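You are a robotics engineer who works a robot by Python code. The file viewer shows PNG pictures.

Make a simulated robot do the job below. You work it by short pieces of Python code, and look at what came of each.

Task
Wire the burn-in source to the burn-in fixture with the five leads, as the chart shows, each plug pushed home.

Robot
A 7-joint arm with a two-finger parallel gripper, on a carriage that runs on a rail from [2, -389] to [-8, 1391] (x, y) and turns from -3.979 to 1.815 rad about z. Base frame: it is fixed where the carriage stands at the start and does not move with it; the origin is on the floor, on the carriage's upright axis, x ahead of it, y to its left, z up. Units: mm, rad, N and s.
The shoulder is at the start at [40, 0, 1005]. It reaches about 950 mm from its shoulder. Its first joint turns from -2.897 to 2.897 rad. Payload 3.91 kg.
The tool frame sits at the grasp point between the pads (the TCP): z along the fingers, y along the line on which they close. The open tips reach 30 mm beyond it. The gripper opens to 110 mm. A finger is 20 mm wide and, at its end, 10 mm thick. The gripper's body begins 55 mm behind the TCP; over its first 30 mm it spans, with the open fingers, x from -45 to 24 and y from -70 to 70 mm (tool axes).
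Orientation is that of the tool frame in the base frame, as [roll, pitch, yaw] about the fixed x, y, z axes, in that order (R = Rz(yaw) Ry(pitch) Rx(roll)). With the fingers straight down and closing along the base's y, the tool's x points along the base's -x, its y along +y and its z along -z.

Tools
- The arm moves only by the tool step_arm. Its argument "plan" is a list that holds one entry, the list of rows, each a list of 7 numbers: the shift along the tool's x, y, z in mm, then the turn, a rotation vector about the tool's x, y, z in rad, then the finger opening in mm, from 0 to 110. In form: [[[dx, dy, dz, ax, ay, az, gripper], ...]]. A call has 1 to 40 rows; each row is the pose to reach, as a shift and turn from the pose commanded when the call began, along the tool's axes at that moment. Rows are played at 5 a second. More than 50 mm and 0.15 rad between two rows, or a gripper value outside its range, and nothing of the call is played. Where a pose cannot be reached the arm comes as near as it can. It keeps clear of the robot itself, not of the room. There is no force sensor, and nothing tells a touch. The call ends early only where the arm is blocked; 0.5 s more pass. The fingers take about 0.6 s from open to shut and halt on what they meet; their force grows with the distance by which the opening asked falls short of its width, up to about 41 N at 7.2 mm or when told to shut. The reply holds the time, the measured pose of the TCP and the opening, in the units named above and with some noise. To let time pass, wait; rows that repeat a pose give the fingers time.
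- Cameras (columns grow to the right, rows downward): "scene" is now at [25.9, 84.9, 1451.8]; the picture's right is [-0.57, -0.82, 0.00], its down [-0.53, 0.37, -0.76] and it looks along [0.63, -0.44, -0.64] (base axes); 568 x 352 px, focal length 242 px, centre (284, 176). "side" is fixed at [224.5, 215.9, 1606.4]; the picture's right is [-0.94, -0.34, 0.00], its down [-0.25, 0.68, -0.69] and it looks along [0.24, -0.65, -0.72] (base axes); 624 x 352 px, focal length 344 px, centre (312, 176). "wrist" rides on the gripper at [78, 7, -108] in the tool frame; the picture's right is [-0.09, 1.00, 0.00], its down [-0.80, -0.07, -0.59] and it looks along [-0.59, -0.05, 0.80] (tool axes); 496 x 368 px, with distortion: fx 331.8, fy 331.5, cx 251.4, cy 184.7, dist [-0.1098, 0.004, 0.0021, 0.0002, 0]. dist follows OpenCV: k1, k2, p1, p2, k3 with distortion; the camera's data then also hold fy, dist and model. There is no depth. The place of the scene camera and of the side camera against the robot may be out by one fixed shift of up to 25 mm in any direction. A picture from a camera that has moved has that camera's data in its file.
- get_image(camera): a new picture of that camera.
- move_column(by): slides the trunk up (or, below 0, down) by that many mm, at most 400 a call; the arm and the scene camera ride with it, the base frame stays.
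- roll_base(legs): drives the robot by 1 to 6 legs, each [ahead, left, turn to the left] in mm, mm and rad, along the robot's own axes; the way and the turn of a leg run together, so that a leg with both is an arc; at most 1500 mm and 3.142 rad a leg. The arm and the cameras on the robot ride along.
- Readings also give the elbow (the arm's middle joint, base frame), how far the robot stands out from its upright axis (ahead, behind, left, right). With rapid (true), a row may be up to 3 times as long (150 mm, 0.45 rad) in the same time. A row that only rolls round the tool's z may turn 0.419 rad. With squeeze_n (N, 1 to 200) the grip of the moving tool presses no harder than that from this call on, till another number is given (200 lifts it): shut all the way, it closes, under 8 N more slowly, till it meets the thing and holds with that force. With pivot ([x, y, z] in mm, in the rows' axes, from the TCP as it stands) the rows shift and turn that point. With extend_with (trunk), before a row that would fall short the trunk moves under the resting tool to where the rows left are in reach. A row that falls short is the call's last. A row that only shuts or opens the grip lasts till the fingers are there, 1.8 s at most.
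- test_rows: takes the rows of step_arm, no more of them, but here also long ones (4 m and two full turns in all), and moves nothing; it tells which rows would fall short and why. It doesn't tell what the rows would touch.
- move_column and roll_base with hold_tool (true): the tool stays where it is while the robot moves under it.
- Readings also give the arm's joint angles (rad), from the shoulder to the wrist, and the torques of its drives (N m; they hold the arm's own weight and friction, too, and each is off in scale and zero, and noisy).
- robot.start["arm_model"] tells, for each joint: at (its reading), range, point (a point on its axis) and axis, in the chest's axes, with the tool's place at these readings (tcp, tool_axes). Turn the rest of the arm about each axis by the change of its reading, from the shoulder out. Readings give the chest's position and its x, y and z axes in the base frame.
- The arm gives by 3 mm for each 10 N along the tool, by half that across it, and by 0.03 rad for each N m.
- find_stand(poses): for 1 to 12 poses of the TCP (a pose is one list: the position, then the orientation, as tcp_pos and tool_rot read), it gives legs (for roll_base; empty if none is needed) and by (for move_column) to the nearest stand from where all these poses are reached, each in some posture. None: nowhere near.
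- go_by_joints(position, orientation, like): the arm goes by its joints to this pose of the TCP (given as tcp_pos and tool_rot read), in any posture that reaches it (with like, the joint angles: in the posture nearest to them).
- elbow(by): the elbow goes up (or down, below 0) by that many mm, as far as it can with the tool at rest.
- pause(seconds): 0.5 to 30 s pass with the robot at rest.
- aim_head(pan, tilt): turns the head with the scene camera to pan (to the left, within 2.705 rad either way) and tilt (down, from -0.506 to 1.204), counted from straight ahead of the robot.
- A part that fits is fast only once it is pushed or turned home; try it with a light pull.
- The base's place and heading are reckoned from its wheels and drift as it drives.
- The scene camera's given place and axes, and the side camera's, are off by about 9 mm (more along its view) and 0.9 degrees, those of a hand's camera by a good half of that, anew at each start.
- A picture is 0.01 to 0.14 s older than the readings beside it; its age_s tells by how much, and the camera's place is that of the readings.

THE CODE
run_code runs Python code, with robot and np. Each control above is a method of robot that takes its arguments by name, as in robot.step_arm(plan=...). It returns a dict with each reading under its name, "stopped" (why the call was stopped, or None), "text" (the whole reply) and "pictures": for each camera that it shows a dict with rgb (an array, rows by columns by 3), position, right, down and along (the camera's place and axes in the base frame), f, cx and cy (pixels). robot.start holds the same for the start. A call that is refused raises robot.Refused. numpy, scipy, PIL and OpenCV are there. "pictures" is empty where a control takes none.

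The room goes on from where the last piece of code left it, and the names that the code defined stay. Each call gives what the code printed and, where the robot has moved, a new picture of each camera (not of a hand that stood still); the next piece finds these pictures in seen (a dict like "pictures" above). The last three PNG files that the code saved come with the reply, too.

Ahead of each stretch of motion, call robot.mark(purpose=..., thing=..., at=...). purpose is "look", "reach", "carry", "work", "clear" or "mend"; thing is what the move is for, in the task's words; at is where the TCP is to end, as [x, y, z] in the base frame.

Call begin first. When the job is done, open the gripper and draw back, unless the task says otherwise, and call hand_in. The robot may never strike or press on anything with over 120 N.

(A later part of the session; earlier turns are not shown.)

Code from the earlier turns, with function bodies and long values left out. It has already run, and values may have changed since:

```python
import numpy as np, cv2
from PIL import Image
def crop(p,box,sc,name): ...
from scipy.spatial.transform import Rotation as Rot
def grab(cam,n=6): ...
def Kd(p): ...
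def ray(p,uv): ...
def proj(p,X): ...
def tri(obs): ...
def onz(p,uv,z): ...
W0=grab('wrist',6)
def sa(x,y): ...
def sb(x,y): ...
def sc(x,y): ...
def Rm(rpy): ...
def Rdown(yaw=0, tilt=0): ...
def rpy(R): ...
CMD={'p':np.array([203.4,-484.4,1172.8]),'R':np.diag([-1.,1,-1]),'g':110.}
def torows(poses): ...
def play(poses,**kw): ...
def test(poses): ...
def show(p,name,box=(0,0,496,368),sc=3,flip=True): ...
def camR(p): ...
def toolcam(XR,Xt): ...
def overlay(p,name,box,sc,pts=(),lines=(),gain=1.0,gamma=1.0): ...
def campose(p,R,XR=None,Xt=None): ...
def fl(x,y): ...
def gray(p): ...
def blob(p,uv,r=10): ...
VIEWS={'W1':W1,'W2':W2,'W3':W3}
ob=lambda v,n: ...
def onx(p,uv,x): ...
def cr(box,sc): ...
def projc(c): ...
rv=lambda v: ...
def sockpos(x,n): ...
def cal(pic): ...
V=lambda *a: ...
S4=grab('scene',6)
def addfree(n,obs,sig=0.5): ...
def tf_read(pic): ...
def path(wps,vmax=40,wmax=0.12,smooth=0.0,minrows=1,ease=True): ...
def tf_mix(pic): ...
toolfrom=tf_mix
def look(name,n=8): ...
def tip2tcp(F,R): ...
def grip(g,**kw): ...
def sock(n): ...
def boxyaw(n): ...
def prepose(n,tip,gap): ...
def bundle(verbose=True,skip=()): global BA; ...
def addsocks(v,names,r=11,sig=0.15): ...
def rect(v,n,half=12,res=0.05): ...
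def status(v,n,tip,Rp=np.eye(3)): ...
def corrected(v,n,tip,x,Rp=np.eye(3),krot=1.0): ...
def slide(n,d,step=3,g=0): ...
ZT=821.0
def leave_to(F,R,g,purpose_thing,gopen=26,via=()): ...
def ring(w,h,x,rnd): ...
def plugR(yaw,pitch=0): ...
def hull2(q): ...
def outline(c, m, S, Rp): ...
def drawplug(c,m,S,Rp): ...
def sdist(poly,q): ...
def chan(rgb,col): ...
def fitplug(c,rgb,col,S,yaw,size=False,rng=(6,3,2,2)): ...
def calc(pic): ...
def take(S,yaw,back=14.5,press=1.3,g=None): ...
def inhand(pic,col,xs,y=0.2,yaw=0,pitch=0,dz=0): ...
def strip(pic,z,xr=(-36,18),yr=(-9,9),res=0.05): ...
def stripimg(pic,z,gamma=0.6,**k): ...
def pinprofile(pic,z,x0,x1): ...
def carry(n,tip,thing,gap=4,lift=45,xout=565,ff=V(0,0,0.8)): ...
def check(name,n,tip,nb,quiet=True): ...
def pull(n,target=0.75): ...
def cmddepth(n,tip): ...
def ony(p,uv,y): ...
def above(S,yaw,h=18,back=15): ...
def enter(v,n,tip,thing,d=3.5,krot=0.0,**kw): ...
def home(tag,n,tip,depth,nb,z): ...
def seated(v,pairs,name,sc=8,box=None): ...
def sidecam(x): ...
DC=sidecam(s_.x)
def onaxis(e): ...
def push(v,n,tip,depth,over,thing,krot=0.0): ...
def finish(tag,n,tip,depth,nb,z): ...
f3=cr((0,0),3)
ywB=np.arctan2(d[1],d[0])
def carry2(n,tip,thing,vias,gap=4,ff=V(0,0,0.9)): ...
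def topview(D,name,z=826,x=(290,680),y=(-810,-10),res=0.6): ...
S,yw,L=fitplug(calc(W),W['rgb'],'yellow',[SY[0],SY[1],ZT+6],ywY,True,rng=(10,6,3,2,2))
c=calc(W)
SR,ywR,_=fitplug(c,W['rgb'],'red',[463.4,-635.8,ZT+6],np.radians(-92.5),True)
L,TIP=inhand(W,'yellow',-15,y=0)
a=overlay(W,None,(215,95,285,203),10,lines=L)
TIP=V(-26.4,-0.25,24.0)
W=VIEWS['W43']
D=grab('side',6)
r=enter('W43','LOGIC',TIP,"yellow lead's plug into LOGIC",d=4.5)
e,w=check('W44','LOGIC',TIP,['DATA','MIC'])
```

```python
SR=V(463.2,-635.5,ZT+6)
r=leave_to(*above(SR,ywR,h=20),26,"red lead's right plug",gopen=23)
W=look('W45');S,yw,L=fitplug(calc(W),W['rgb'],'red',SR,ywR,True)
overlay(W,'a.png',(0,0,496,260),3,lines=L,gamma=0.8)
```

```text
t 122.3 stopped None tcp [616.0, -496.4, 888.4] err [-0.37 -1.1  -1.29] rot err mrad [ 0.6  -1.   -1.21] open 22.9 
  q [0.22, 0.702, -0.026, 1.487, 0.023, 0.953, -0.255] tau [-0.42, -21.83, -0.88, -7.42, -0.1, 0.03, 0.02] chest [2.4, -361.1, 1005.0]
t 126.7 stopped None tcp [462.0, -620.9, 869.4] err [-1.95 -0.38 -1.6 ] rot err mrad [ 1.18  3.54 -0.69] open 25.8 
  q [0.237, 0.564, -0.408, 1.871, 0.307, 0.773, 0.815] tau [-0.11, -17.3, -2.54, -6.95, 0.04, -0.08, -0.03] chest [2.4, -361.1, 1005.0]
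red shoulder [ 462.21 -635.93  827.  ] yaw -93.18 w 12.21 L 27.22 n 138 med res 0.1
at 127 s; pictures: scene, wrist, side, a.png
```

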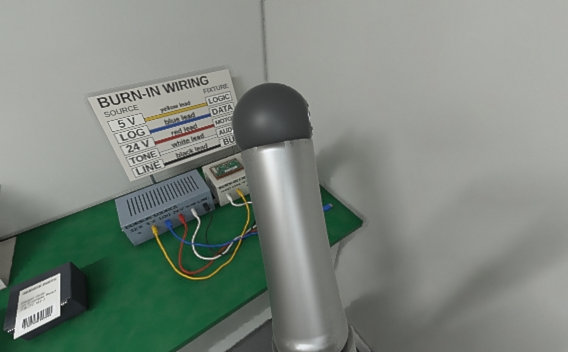

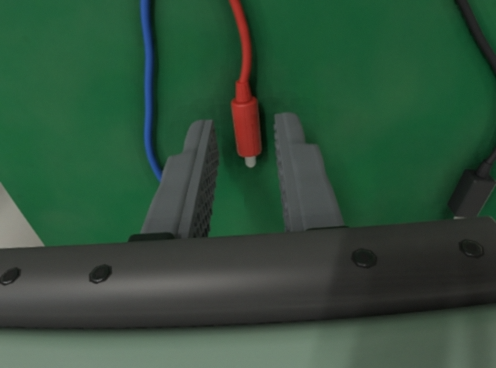

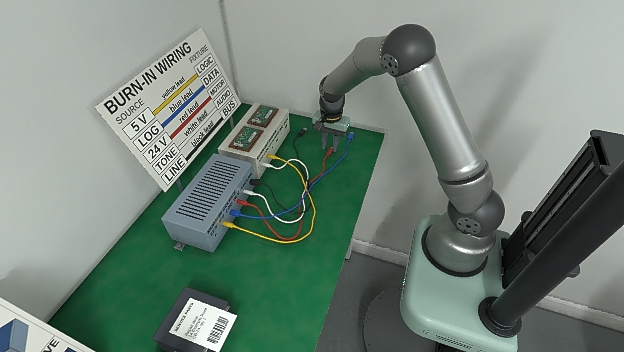

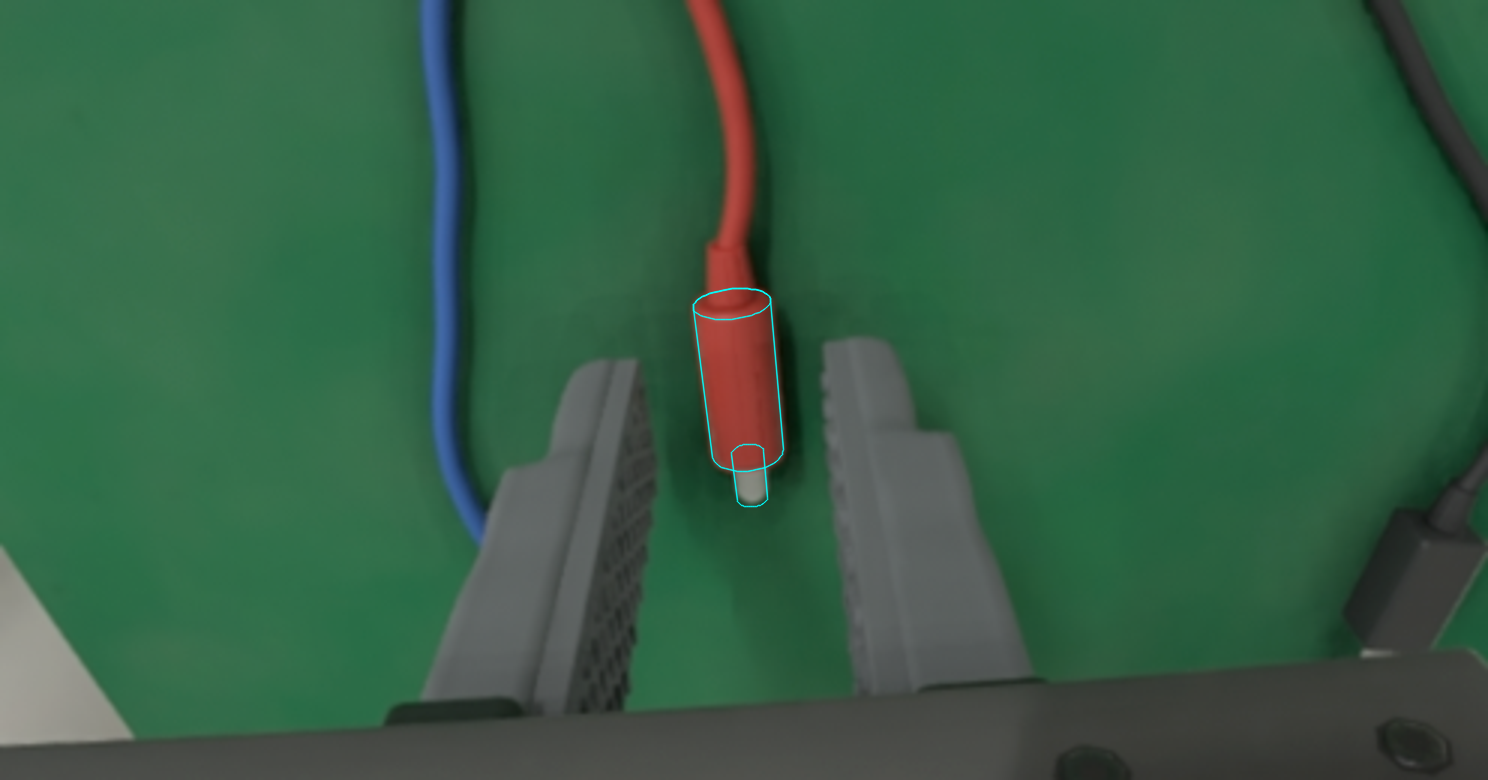

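```python
r=take(S,yw,back=15)
W=look('W46');L,TIP=inhand(W,'red',-15,y=0)
pinprofile(W,24,-23.5,-21)
a=overlay(W,None,(215,95,285,203),10,lines=L)
Image.fromarray(np.hstack([a,stripimg(W,24),stripimg(VIEWS['W23'],24)])).save('a.png')
```

```text
t 127.6 stopped None tcp [462.7, -619.5, 849.7] err [-0.34  1.46  0.  ] rot err mrad [ 0.96 -0.65 -2.22] open 25.7 
  q [0.251, 0.597, -0.393, 1.881, 0.33, 0.73, 0.803] tau [-0.52, -14.72, -2.4, -4.56, -0.02, -0.35, 0.03] chest [2.0, -360.5, 1004.4]
t 128.2 stopped None tcp [462.5, -619.7, 849.7] err [-0.54  1.26  0.  ] rot err mrad [ 0.96 -0.65 -2.22] open 10.9 
  q [0.25, 0.595, -0.393, 1.883, 0.33, 0.728, 0.803] tau [-0.87, -14.86, -2.5, -5.48, -0.04, -0.15, 0.09] chest [2.1, -360.7, 1004.2]
3.8 [42. 53. 46.] 9.5
3.4 [17. 32. 22.] 12.3
3.0 [21. 37. 25.] 14.1
2.6 [55. 68. 55.] 13.6
2.2 [89. 99. 86.] 11.3
1.8 [100. 107.  95.] 9.3
1.4 [102. 107.  97.] 8.0
1.0 [102. 106.  96.] 6.9
0.6 [102. 105.  95.] 6.2
0.2 [102. 105.  95.] 6.0
-0.2 [101. 104.  94.] 5.9
-0.6 [ 98. 100.  92.] 5.5
-1.0 [96. 98. 90.] 5.5
-1.4 [93. 96. 88.] 5.5
-1.8 [92. 96. 87.] 6.5
-2.2 [ 96. 101.  92.] 7.6
-2.6 [ 97. 105.  94.] 9.2
-3.0 [78. 91. 78.] 12.4
-3.4 [42. 60. 46.] 16.1
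-3.8 [16. 40. 24.] 20.4
at 128 s; pictures: scene, wrist, side, a.png
```

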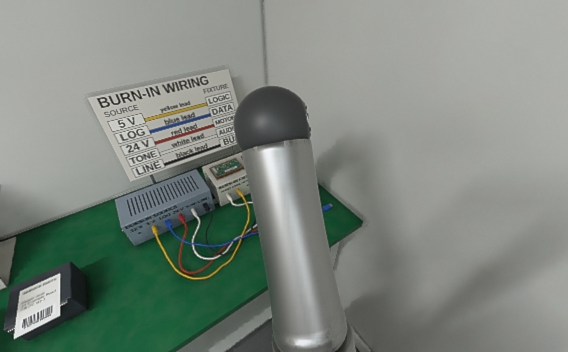

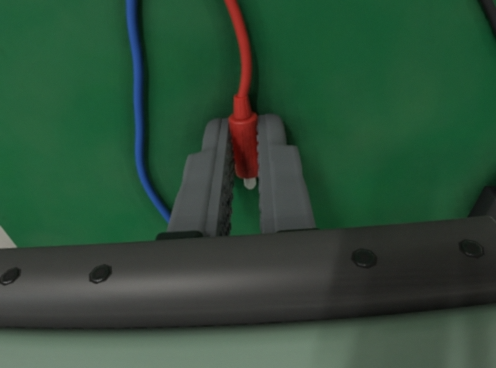

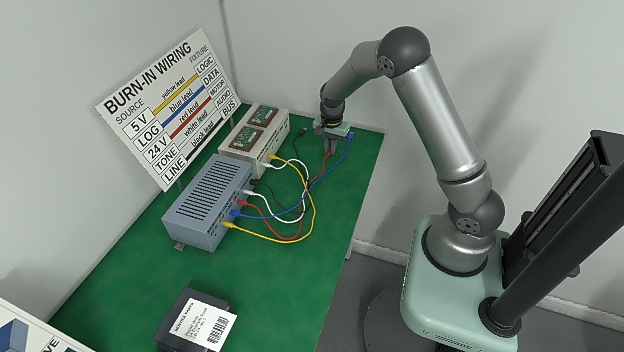

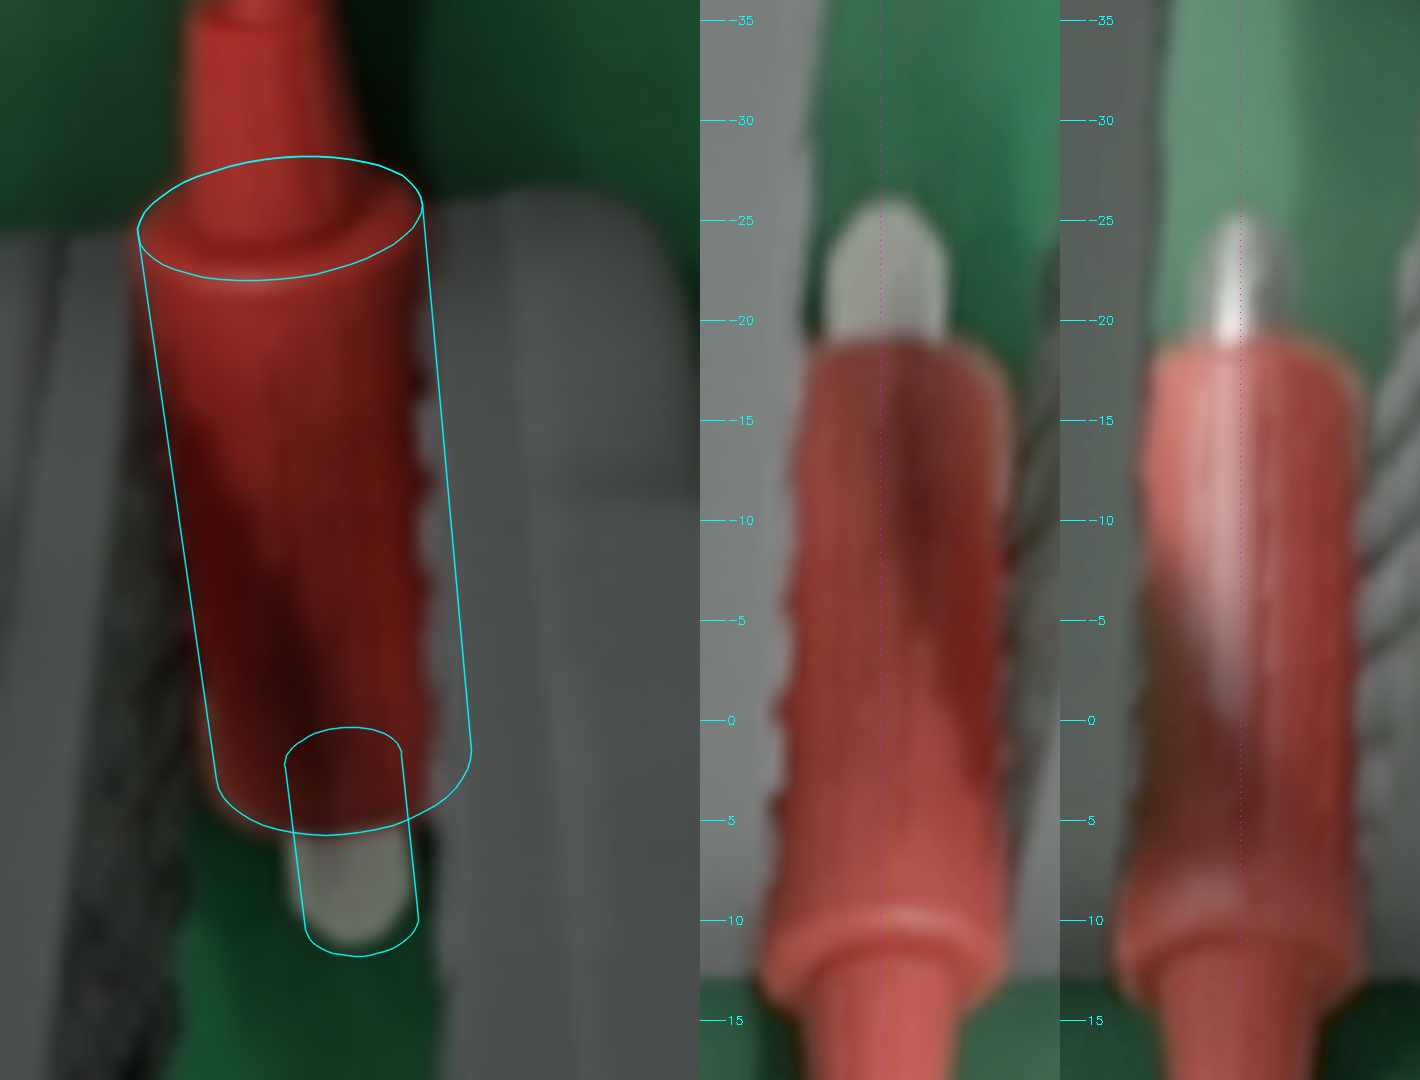

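```python
TIP=V(-25.1,-0.3,24.0)
r=carry2('MOTOR',TIP,"red lead's plug to MOTOR",[(480,-595,910,0.45),(520,-555,914,0.9),(558,-537,906,1)],gap=4.5,ff=V(0,0,1.0))
look('W47');addsocks('W47',['MOTOR'],r=8);addsocks('W47',['BUS'],r=20);addsocks('W47',['MIC'],r=9);bundle();status('W47','MOTOR',TIP)
W=VIEWS['W47'];show(W,'a.png',sc=2);Image.fromarray(np.hstack([stripimg(VIEWS['W46'],24),stripimg(W,24)])).save('b.png')
```

```text
t 133.0 stopped None tcp [605.2, -534.4, 888.0] err [-0.33  0.7  -1.91] rot err mrad [-0.62  5.   -2.77] open 10.7 
  q [0.288, 0.702, -0.024, 1.487, 0.019, 0.958, -0.319] tau [-0.49, -21.31, -0.68, -7.81, -0.05, 0.01, 0.03] chest [2.4, -360.8, 1004.2]
   MOTOR [250.97 197.48] [0.71 1.04] 85.2
   BUS [ 30.6  213.96] [0.91 1.07] 207.0
   MIC [ 97.64 208.92] [0.92 0.97] 36.3
cost 79.5 dof 250 Xt [  72.06    8.78 -104.12] +- [0.48 0.16 0.4 ] rot [-2.79 -7.29  1.82] gap 0.85
src [ 633.46 -275.18  864.9 ] 6.3 fix [ 635.35 -555.16  864.91] 7.7 pitch 40.009 0.034
W47 [-0.54 -0.28 -0.09] [ 0.15  0.07 -0.32] [('MOTOR', (0.01, -0.02)), ('BUS', (0.01, -0.06)), ('MIC', (-0.03, 0.06))]
tip-socket (in,left,up) [-5.5   0.14 -0.77] rot mrad [ 0.6   3.52 -3.08]
at 133 s; pictures: scene, wrist, side, a.png, b.png
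```

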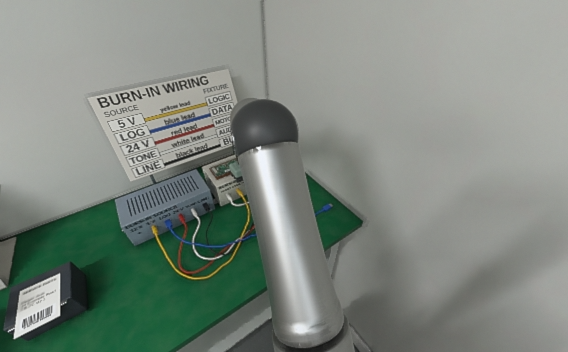

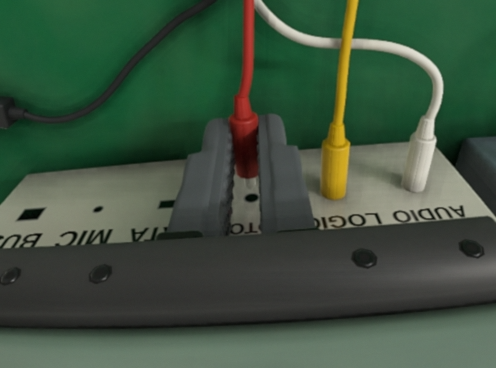

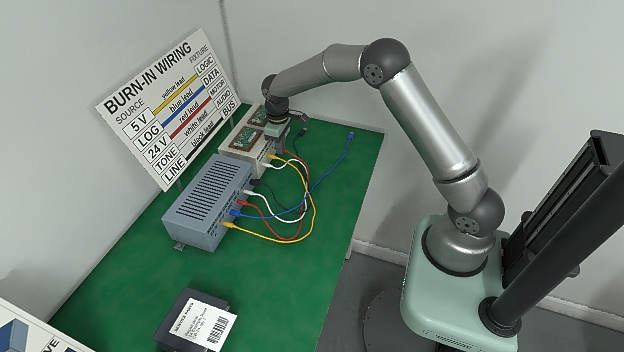

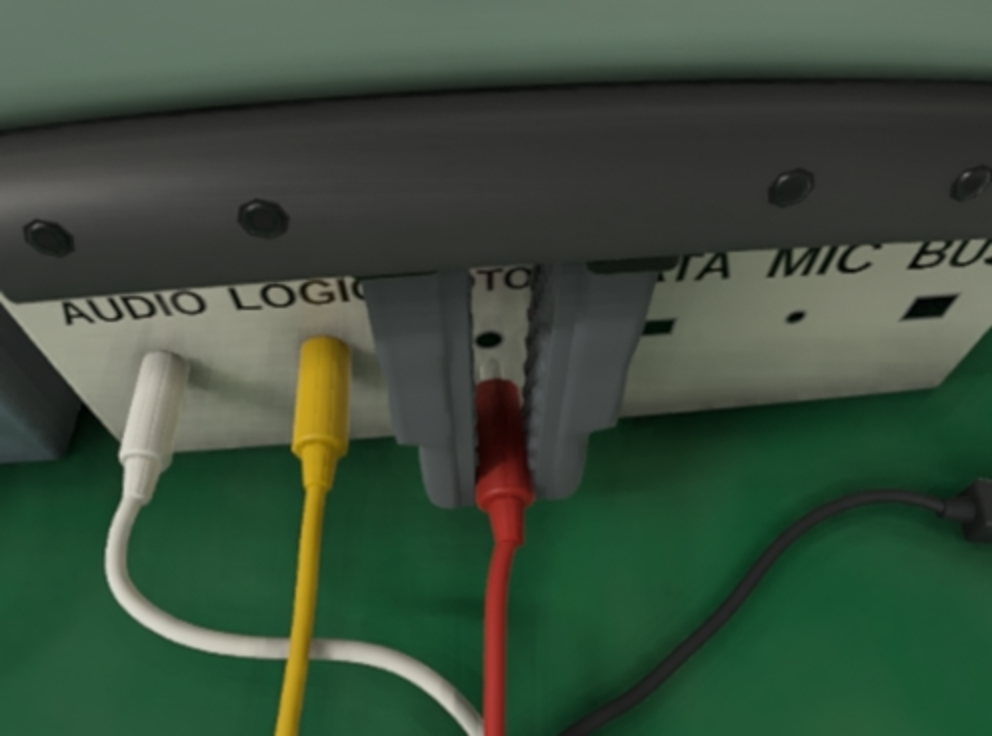

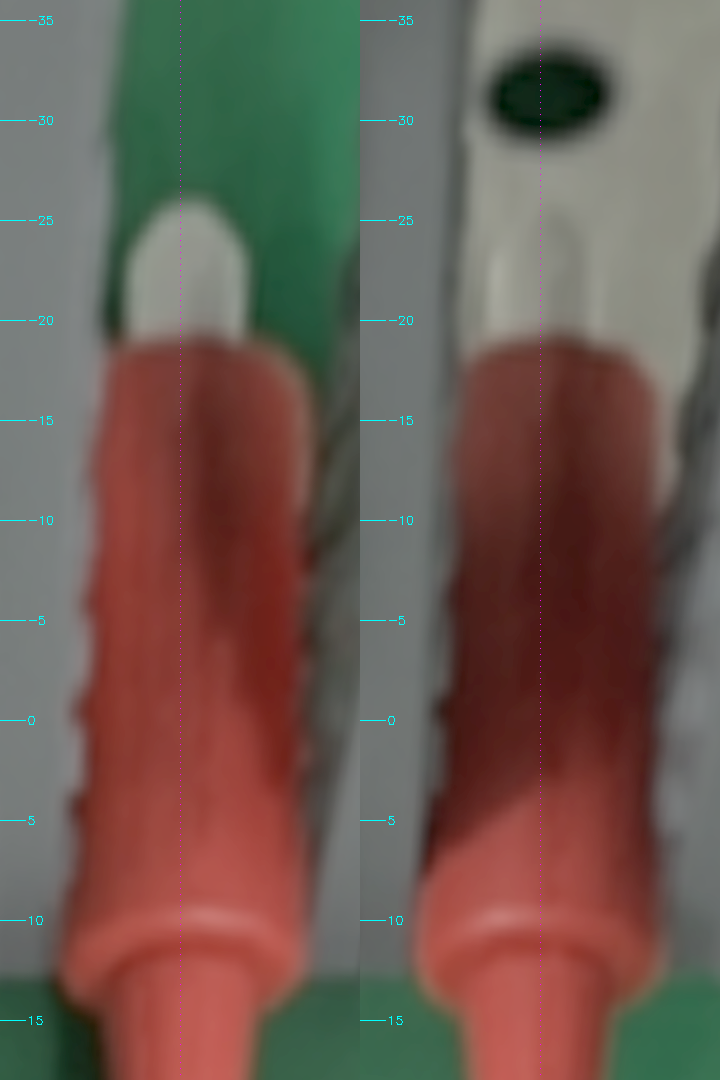

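```python
r=enter('W47','MOTOR',TIP,"red lead's plug into MOTOR",d=4.0)
e,w=check('W48','MOTOR',TIP,['BUS','MIC'])
if e[0]>2.2 and r['joint torques'][5]>-1.6:
    slide('MOTOR',10+5.5-cmddepth('MOTOR',TIP));finish('redR','MOTOR',TIP,9.9,['MIC'],24)
else: Image.fromarray(np.hstack([stripimg(VIEWS[k],24) for k in('W47','W48')])).save('b.png')
D=grab('side',6);topview(D,'c.png')
```

```text
tip-socket (in,left,up) [-5.5   0.14 -0.77] rot mrad [ 0.6   3.52 -3.08]
t 134.1 stopped None tcp [613.8, -535.6, 888.0] err [-1.23 -0.43 -2.68] rot err mrad [ 2.53 10.02 -2.79] open 10.7 
  q [0.284, 0.724, -0.024, 1.443, 0.017, 0.984, -0.314] tau [-0.9, -22.86, -0.48, -9.85, 0.01, -0.78, 0.03] chest [2.2, -360.8, 1004.2]
   res 'BUS', (-0.04, -0.03)), ('MIC', (0.04, 0.02))]
tip-socket (in,left,up) [ 2.95 -0.22 -0.73] rot mrad [ 1.79 10.25 -2.69]
t 135.2 stopped None tcp [620.2, -535.5, 887.7] err [-5.42 -0.41 -2.98] rot err mrad [ 1.49 18.01 -3.79] open 10.7 
  q [0.279, 0.749, -0.026, 1.4, 0.016, 1.014, -0.307] tau [-1.84, -23.75, 1.05, -12.97, 0.55, -2.63, -0.01] chest [1.7, -360.8, 1004.2]
   res 'MIC', (0.01, 0.02))]
tip-socket (in,left,up) [10.49 -0.17 -0.72] rot mrad [ 0.93 18.62 -3.05]
   depth with the plug on the axis 10.0
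t 136.0 stopped None tcp [619.7, -535.5, 887.4] err [ 1.86 -0.35 -3.28] rot err mrad [ 0.58  2.   -3.77] open 10.7 
  q [0.283, 0.735, -0.024, 1.424, 0.019, 0.984, -0.311] tau [-0.27, -23.42, -1.25, -6.18, -0.16, 1.35, 0.02] chest [3.3, -360.7, 1004.4]
   res 'MIC', (0.01, 0.01))]
tip-socket (in,left,up) [10.71 -0.32 -0.84] rot mrad [ 0.06  1.51 -1.81]
   depth with the plug on the axis 10.13
at 136 s; pictures: scene, wrist, side, b.png, c.png
```

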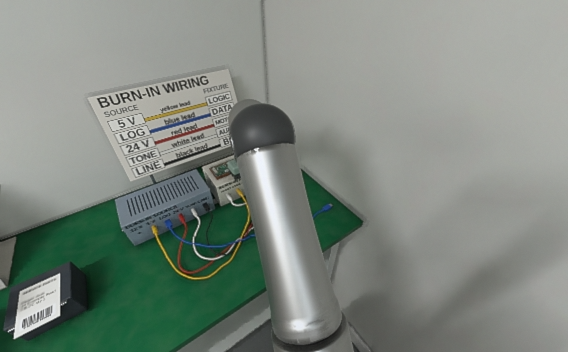

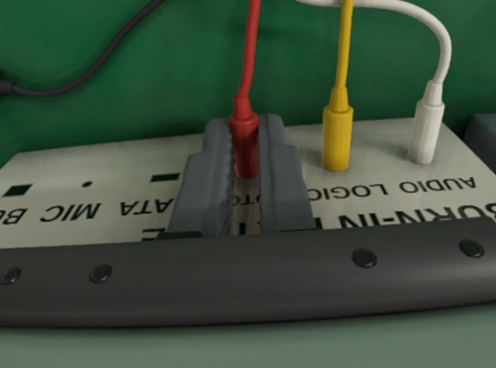

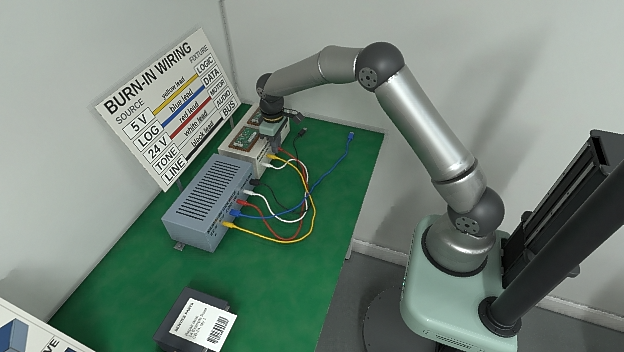

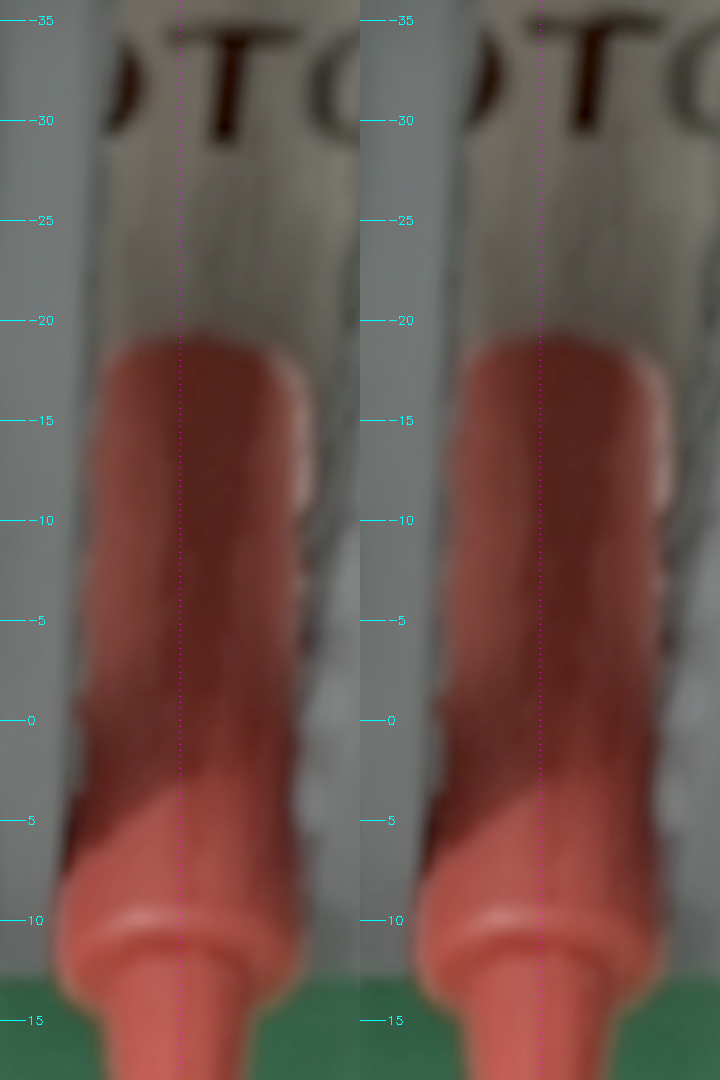

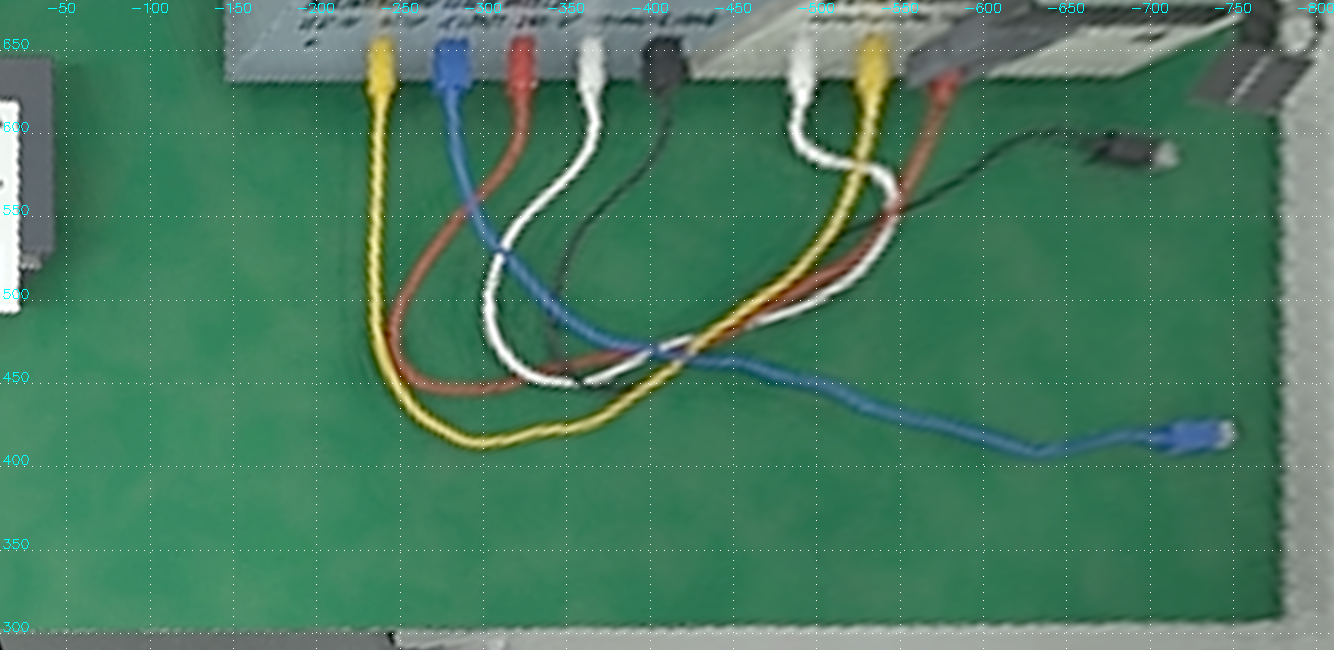

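```python
for k in('W37','W38','W41','W45'):
    rr=VIEWS[k]['read'];print(k,rr['tcp_pos'],rr['stands out'],rr['robot x, y, heading'],'beyond tcp',round(rr['stands out'][3]-(rr['robot x, y, heading'][1]-rr['tcp_pos'][1]),1))
SB=V(419.3,-740,ZT+4);F_,R_=above(SB,ywB,h=20,back=14.5)
print(robot.test_rows(plan=[torows([(CMD['p']+V(-25,0,45),CMD['R'],26),(tip2tcp(F_,R_)+V(0,0,30),R_,26),(tip2tcp(F_,R_)-V(0,0,22),R_,26)])])['text'])
```

```text
W37 [519.9, -676.6, 871.1] [574.0, 209.0, 1962.0, 377.0] [0.5, -360.1, 0.004] beyond tcp 60.5
W38 [520.8, -677.0, 849.6] [575.0, 209.0, 1962.0, 377.0] [0.6, -360.1, 0.004] beyond tcp 60.1
W41 [379.5, -603.0, 873.9] [438.0, 209.0, 1962.0, 304.0] [0.5, -360.1, 0.004] beyond tcp 61.1
W45 [462.0, -620.9, 869.4] [520.0, 209.0, 1962.0, 322.0] [0.6, -360.1, 0.004] beyond tcp 61.2
every row is in reach
at 136 s; pictures: scene, wrist, side
```

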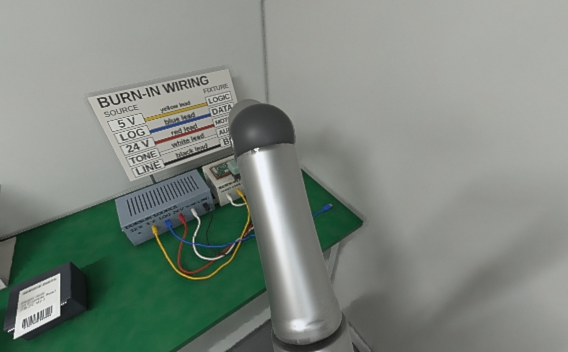

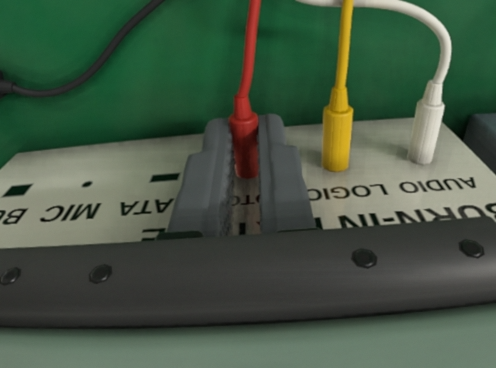

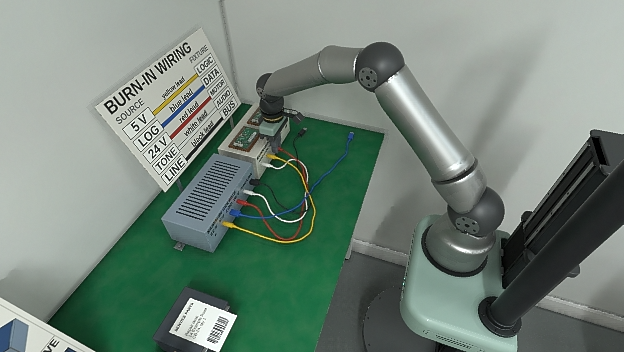

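```python
def bearing(c,uv):
    o,v=ray(c,uv);return o[:2],v[:2]/np.linalg.norm(v[:2])
def isect(bs):
    A=np.zeros((2,2));b=np.zeros(2)
    for o,v in bs: M=np.eye(2)-np.outer(v,v);A+=M;b+=M@o
    return np.linalg.solve(A,b)
c2=BA['cams']['W2']
b1=bearing(c2,fl(1143,440));b2=bearing(DC,sb(556,110));b3=bearing(S4,(264.5,60));print(isect([b1,b2]),isect([b2,b3]))
c0=campose(*toolfrom(W0),BA['XR'],BA['Xt'])
print('table edge',[onz(c0,sc(*q),ZT) for q in((185,345),(358,728))],[onz(c2,fl(*q),ZT) for q in((1230,725),(1480,910))])
print('skirting foot',[onz(c0,sc(*q),0) for q in((515,120),(497,0))],[onz(DC,q,0) for q in((352,252),(450,279))])
print('skirting top at y',[(y,ony(c0,sc(470,20),y)[2].round(0),ony(DC,(400,251),y)[2].round(0),ony(calc(VIEWS['W41']),f3(350,442),y)[2].round(0)) for y in(-790,-800,-810)])
overlay(W0,'a.png',(30,0,210,140),7)
```

```text
[ 902.19 -789.67] [ 899.71 -785.99]
table edge [array([ 308.61, -783.68,  821.  ]), array([ 589.83, -784.17,  821.  ])] [array([ 794.58, -783.33,  821.  ]), array([ 643.8 , -784.23,  821.  ])]
skirting foot [array([ 384.81, -792.32,    0.  ]), array([ 245.38, -784.58,    0.  ])] [array([ 354.32, -775.63,    0.  ]), array([-151.75, -792.79,    0.  ])]
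skirting top at y [(-790, np.float64(116.0), np.float64(118.0), np.float64(128.0)), (-800, np.float64(79.0), np.float64(103.0), np.float64(94.0)), (-810, np.float64(42.0), np.float64(88.0), np.float64(60.0))]
at 136 s; pictures: a.png
```

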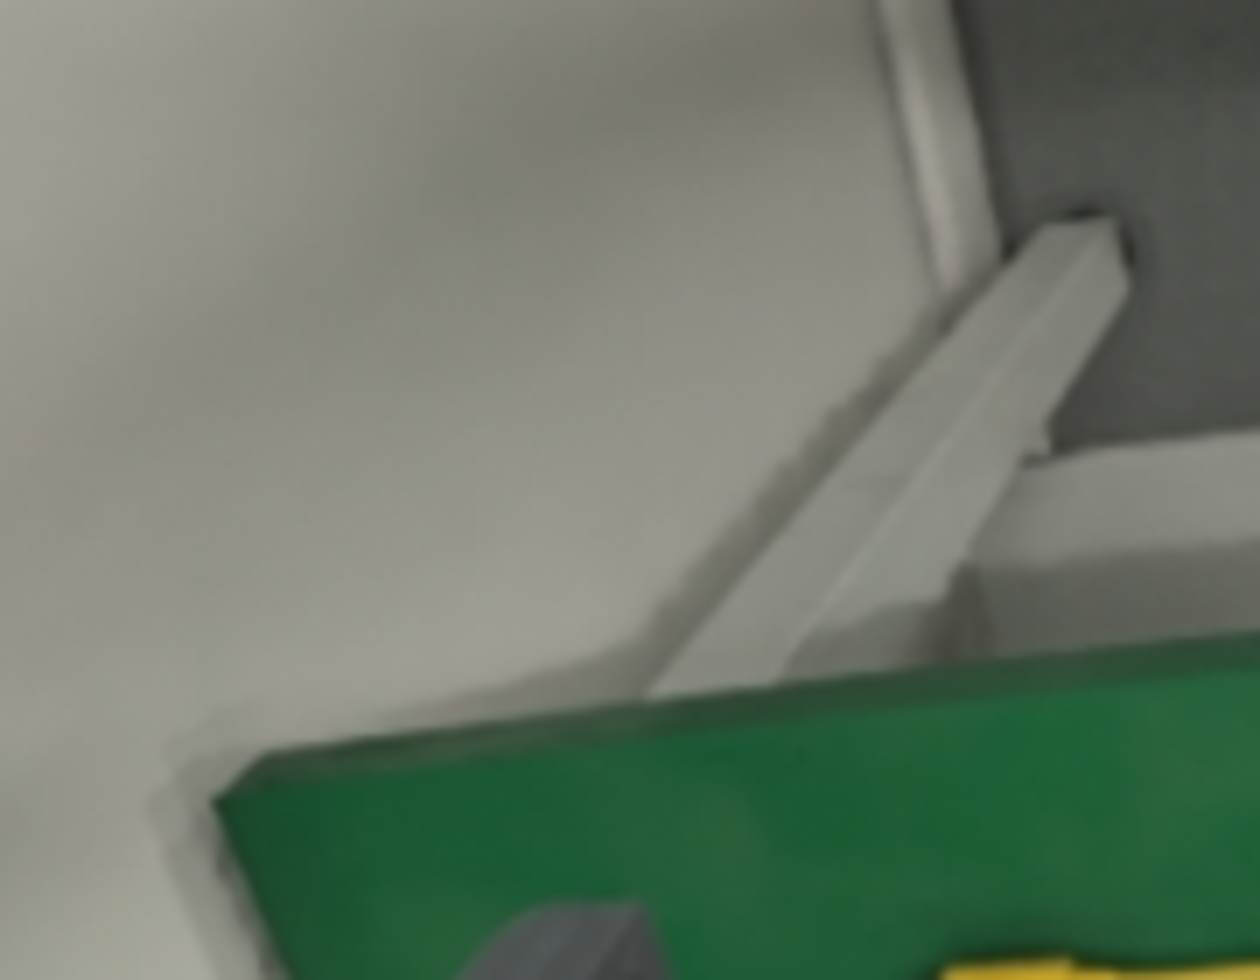

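```python
TILT=0.06;CC=V(10,0,30)
def RP(): return Rdown(0,TILT).T@Rdown(0,0)
def lev(P): return CC+(np.array(P,float)-CC)@RP().T
def strip(pic,z,xr=(-36,18),yr=(-9,9),res=0.05):
    X,Y=np.meshgrid(np.arange(xr[0],xr[1],res),np.arange(yr[1],yr[0],-res),indexing='ij')
    uv=proj(toolcam(BA['XR'],BA['Xt']),lev(np.stack([X,Y,np.full_like(X,z)],-1).reshape(-1,3))).reshape(*X.shape,2).astype(np.float32)
    return cv2.remap(pic['rgb'],uv[...,0],uv[...,1],cv2.INTER_CUBIC),X[:,0],Y[0]
def status(v,n,tip,Rp=None):
    p,R=BA['tools'][v];Rb=rv([0,0,boxyaw(n)]);e=Rb.T@(p+R@tip-sock(n));w=Rot.from_matrix(R@Rdown(boxyaw(n),TILT).T).as_rotvec()
    print('tip-socket (in,left,up)',e,'rot mrad',w*1e3);return e,w
def prepose(n,tip,gap):
    R=Rdown(boxyaw(n),TILT);return sock(n)-rv([0,0,boxyaw(n)])@V(gap,0,0)-R@tip,R
def take(S,yaw,back=14.5,press=1.3,g=None):
    R=Rdown(yaw,TILT);F=V(S[0]-back*np.cos(yaw),S[1]-back*np.sin(yaw),ZT-press+10*abs(np.sin(TILT)));g=CMD['g'] if g is None else g
    play(path([(tip2tcp(F+V(0,0,8),R),R,g,10),(tip2tcp(F,R),R,g,5)],ease=False))
    return grip(0)
F_,_=above(SB,ywB,h=20,back=14.5);R_=Rdown(ywB,TILT)
r=leave_to(F_,R_,26,"blue lead's right plug",gopen=23);print(r['stands out'])
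W=look('W49');S,yw,L=fitplug(calc(W),W['rgb'],'blue',SB,ywB,True)
overlay(W,'a.png',(0,0,496,260),3,lines=L,gamma=0.8)
```

```text
t 136.6 stopped None tcp [616.6, -534.9, 888.6] err [-1.24  0.25 -2.08] rot err mrad [ 0.59  0.   -4.77] open 22.6 
  q [0.283, 0.73, -0.024, 1.436, 0.019, 0.977, -0.312] tau [-0.03, -21.51, -0.77, -7.79, -0.04, 0.06, -0.04] chest [3.1, -361.4, 1004.7]
t 140.8 stopped None tcp [416.7, -724.1, 871.4] err [-2.1  -0.39  0.45] rot err mrad [0.77 7.61 0.31] open 25.9 
  q [0.435, 0.606, -0.422, 1.798, 0.276, 0.763, 0.562] tau [-0.36, -18.78, -3.0, -6.47, -0.11, -0.09, -0.04] chest [3.2, -361.5, 1004.7]
[473.0, 209.0, 1962.0, 412.0]
blue shoulder [ 418.12 -737.51  825.  ] yaw -87.83 w 16.07 L 27.03 n 159 med res 0.11
at 141 s; pictures: scene, wrist, side, a.png
```

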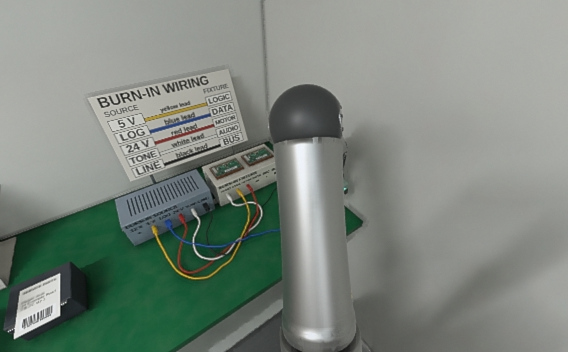

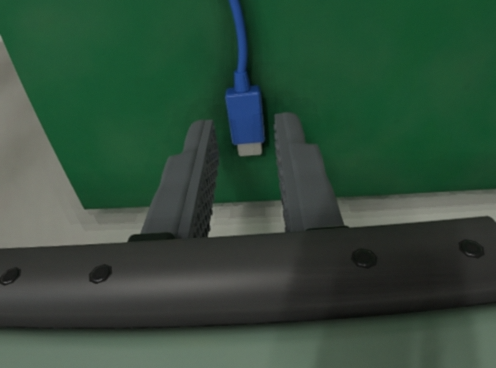

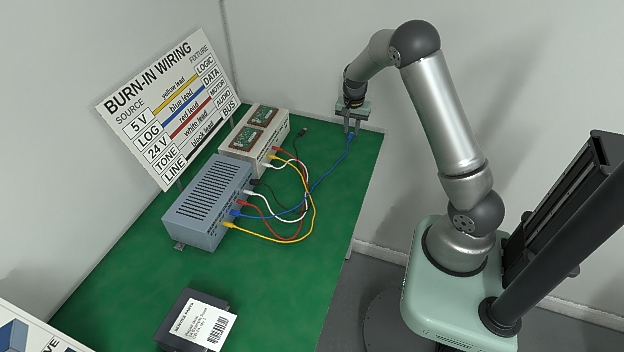

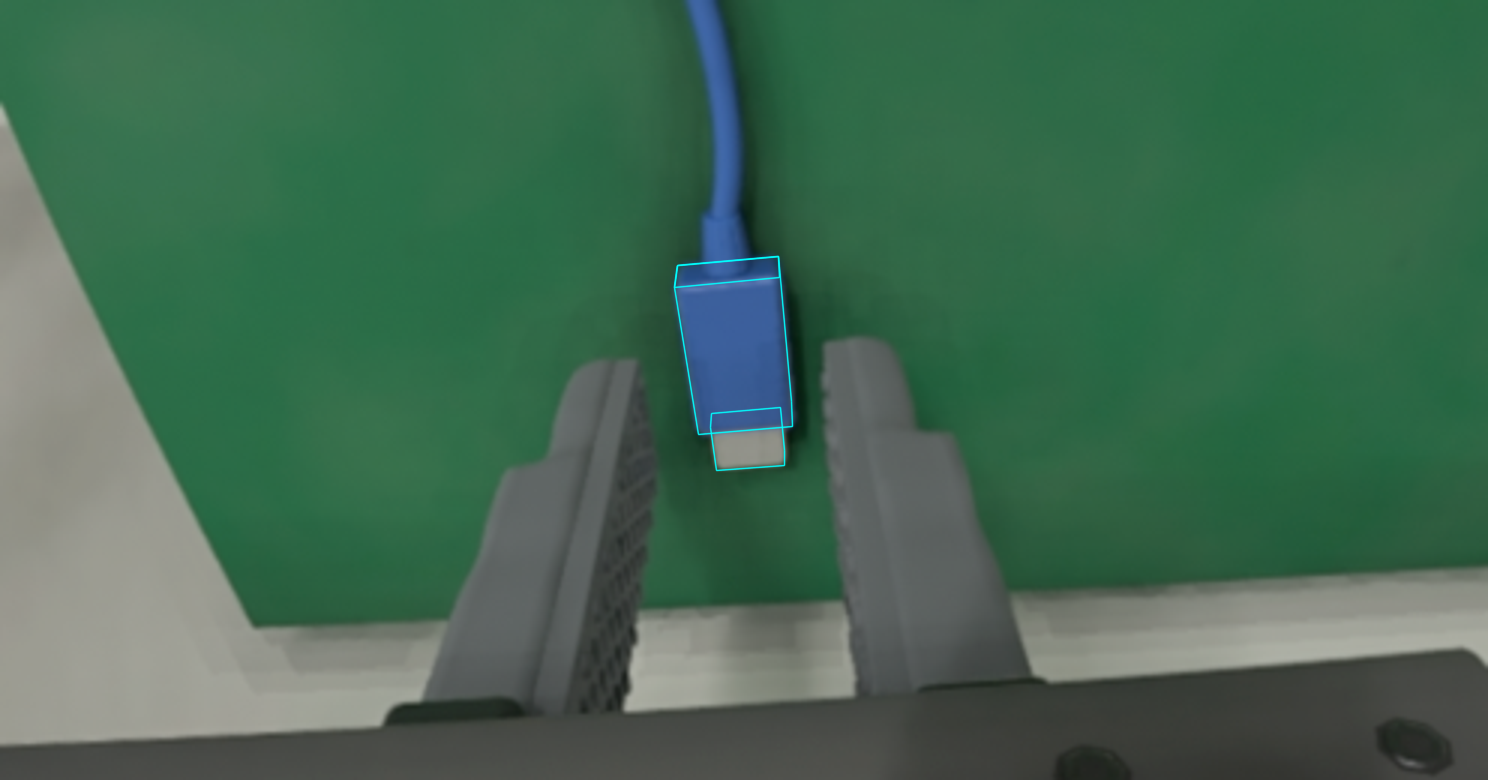

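```python
r=take(S,yw,back=14.5)
W=look('W50');a=stripimg(W,23.75);TILT=0;b=stripimg(VIEWS['W27'],23.75);TILT=0.06
Image.fromarray(np.hstack([a,b])).save('a.png')
```

```text
t 141.5 stopped None tcp [416.8, -722.1, 850.2] err [-0.7  -0.88 -0.05] rot err mrad [ 0.77  6.61 -7.02] open 25.9 
  q [0.442, 0.634, -0.407, 1.817, 0.293, 0.714, 0.552] tau [0.1, -15.52, -2.36, -4.76, -0.06, -0.08, -0.01] chest [3.0, -361.2, 1004.8]
t 142.1 stopped None tcp [417.0, -721.6, 850.6] err [-0.5  -0.38  0.35] rot err mrad [ 0.09 -2.59 -3.47] open 15.2 
  q [0.447, 0.63, -0.401, 1.82, 0.297, 0.707, 0.543] tau [-0.33, -17.02, -3.46, -4.57, -0.33, 0.32, 0.04] chest [3.1, -361.4, 1004.7]
at 142 s; pictures: scene, wrist, side, a.png
```

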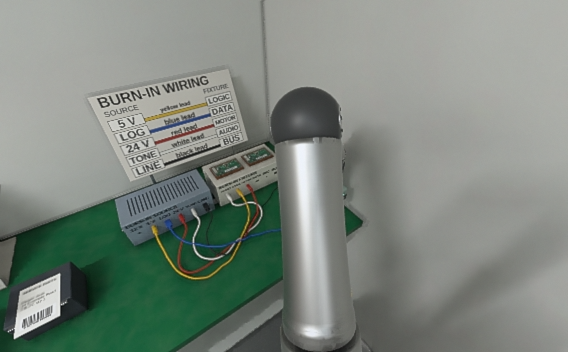

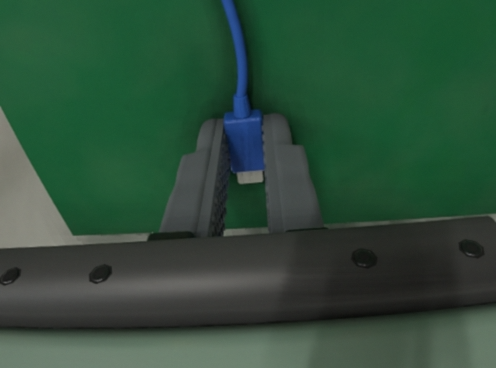

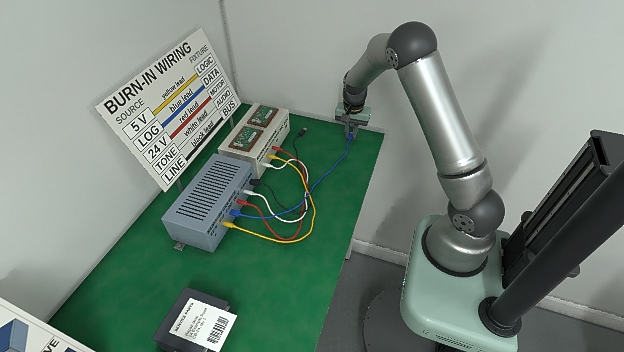

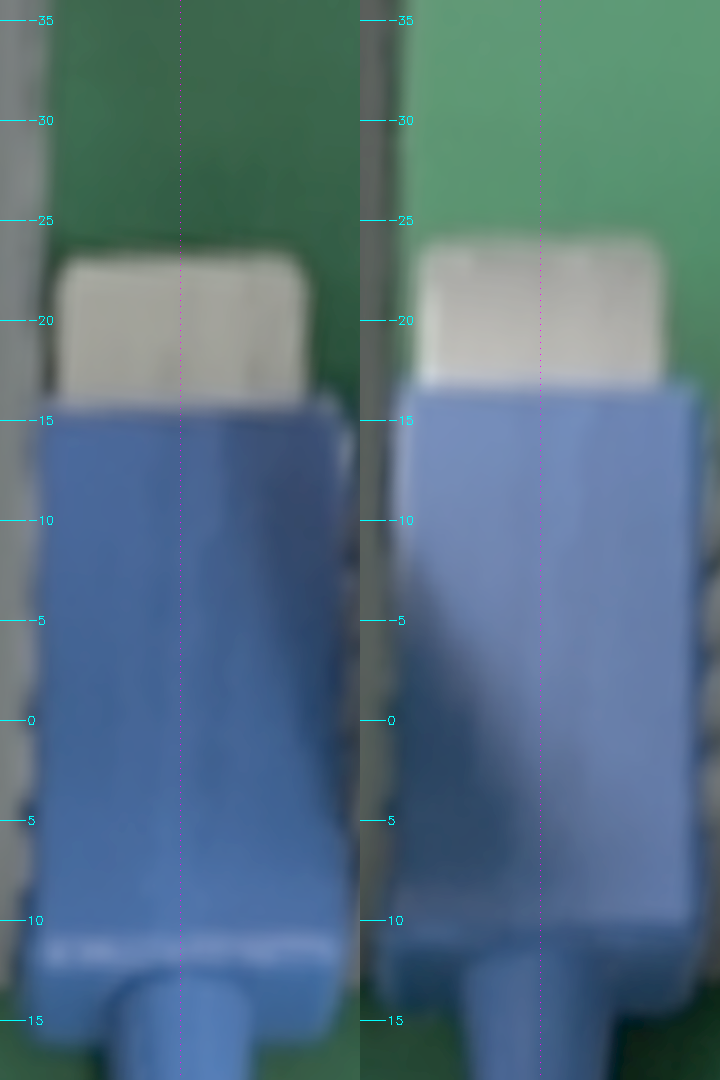

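```python
TIP=lev([-23.5,-0.05,25.9]);print(TIP)
r=carry2('DATA',TIP,"blue lead's plug to DATA",[(440,-675,910,0.35),(495,-605,914,0.85),(555,-577,906,1)],gap=4.0,ff=V(0,0,1.5))
look('W51');addsocks('W51',['BUS'],r=20);addsocks('W51',['MIC'],r=6);bundle();status('W51','DATA',TIP)
W=VIEWS['W51'];show(W,'a.png',sc=2);Image.fromarray(np.hstack([stripimg(VIEWS['W50'],23.75),stripimg(W,23.75)])).save('b.png')
```

```text
[-23.69  -0.05  27.92]
t 146.6 stopped None tcp [606.2, -576.6, 891.0] err [ 0.11 -1.22 -1.84] rot err mrad [-2.6   1.98  2.1 ] open 15.2 
  q [0.367, 0.705, -0.012, 1.475, 0.033, 0.908, -0.401] tau [-0.51, -21.79, -0.61, -7.37, -0.04, -0.15, 0.04] chest [3.2, -361.4, 1004.7]
   BUS [ 99.78 198.21] [ 0.03 -0.33] 252.5
   MIC [172.21 193.26] [-1.6   0.06] 33.3
cost 103.0 dof 262 Xt [  72.02    8.81 -104.16] +- [0.48 0.16 0.4 ] rot [-2.51 -6.95  1.78] gap 0.85
src [ 633.52 -275.18  864.74] 6.5 fix [ 635.46 -555.34  864.75] 7.8 pitch 40.029 0.032
W51 [-1.25  1.25  1.61] [-1.43 -0.08 -0.08] [('BUS', (-0.25, 0.13)), ('MIC', (0.27, -0.12))]
tip-socket (in,left,up) [-5.04  0.59  0.51] rot mrad [-4.13  0.67  2.21]
at 147 s; pictures: scene, wrist, side, a.png, b.png
```

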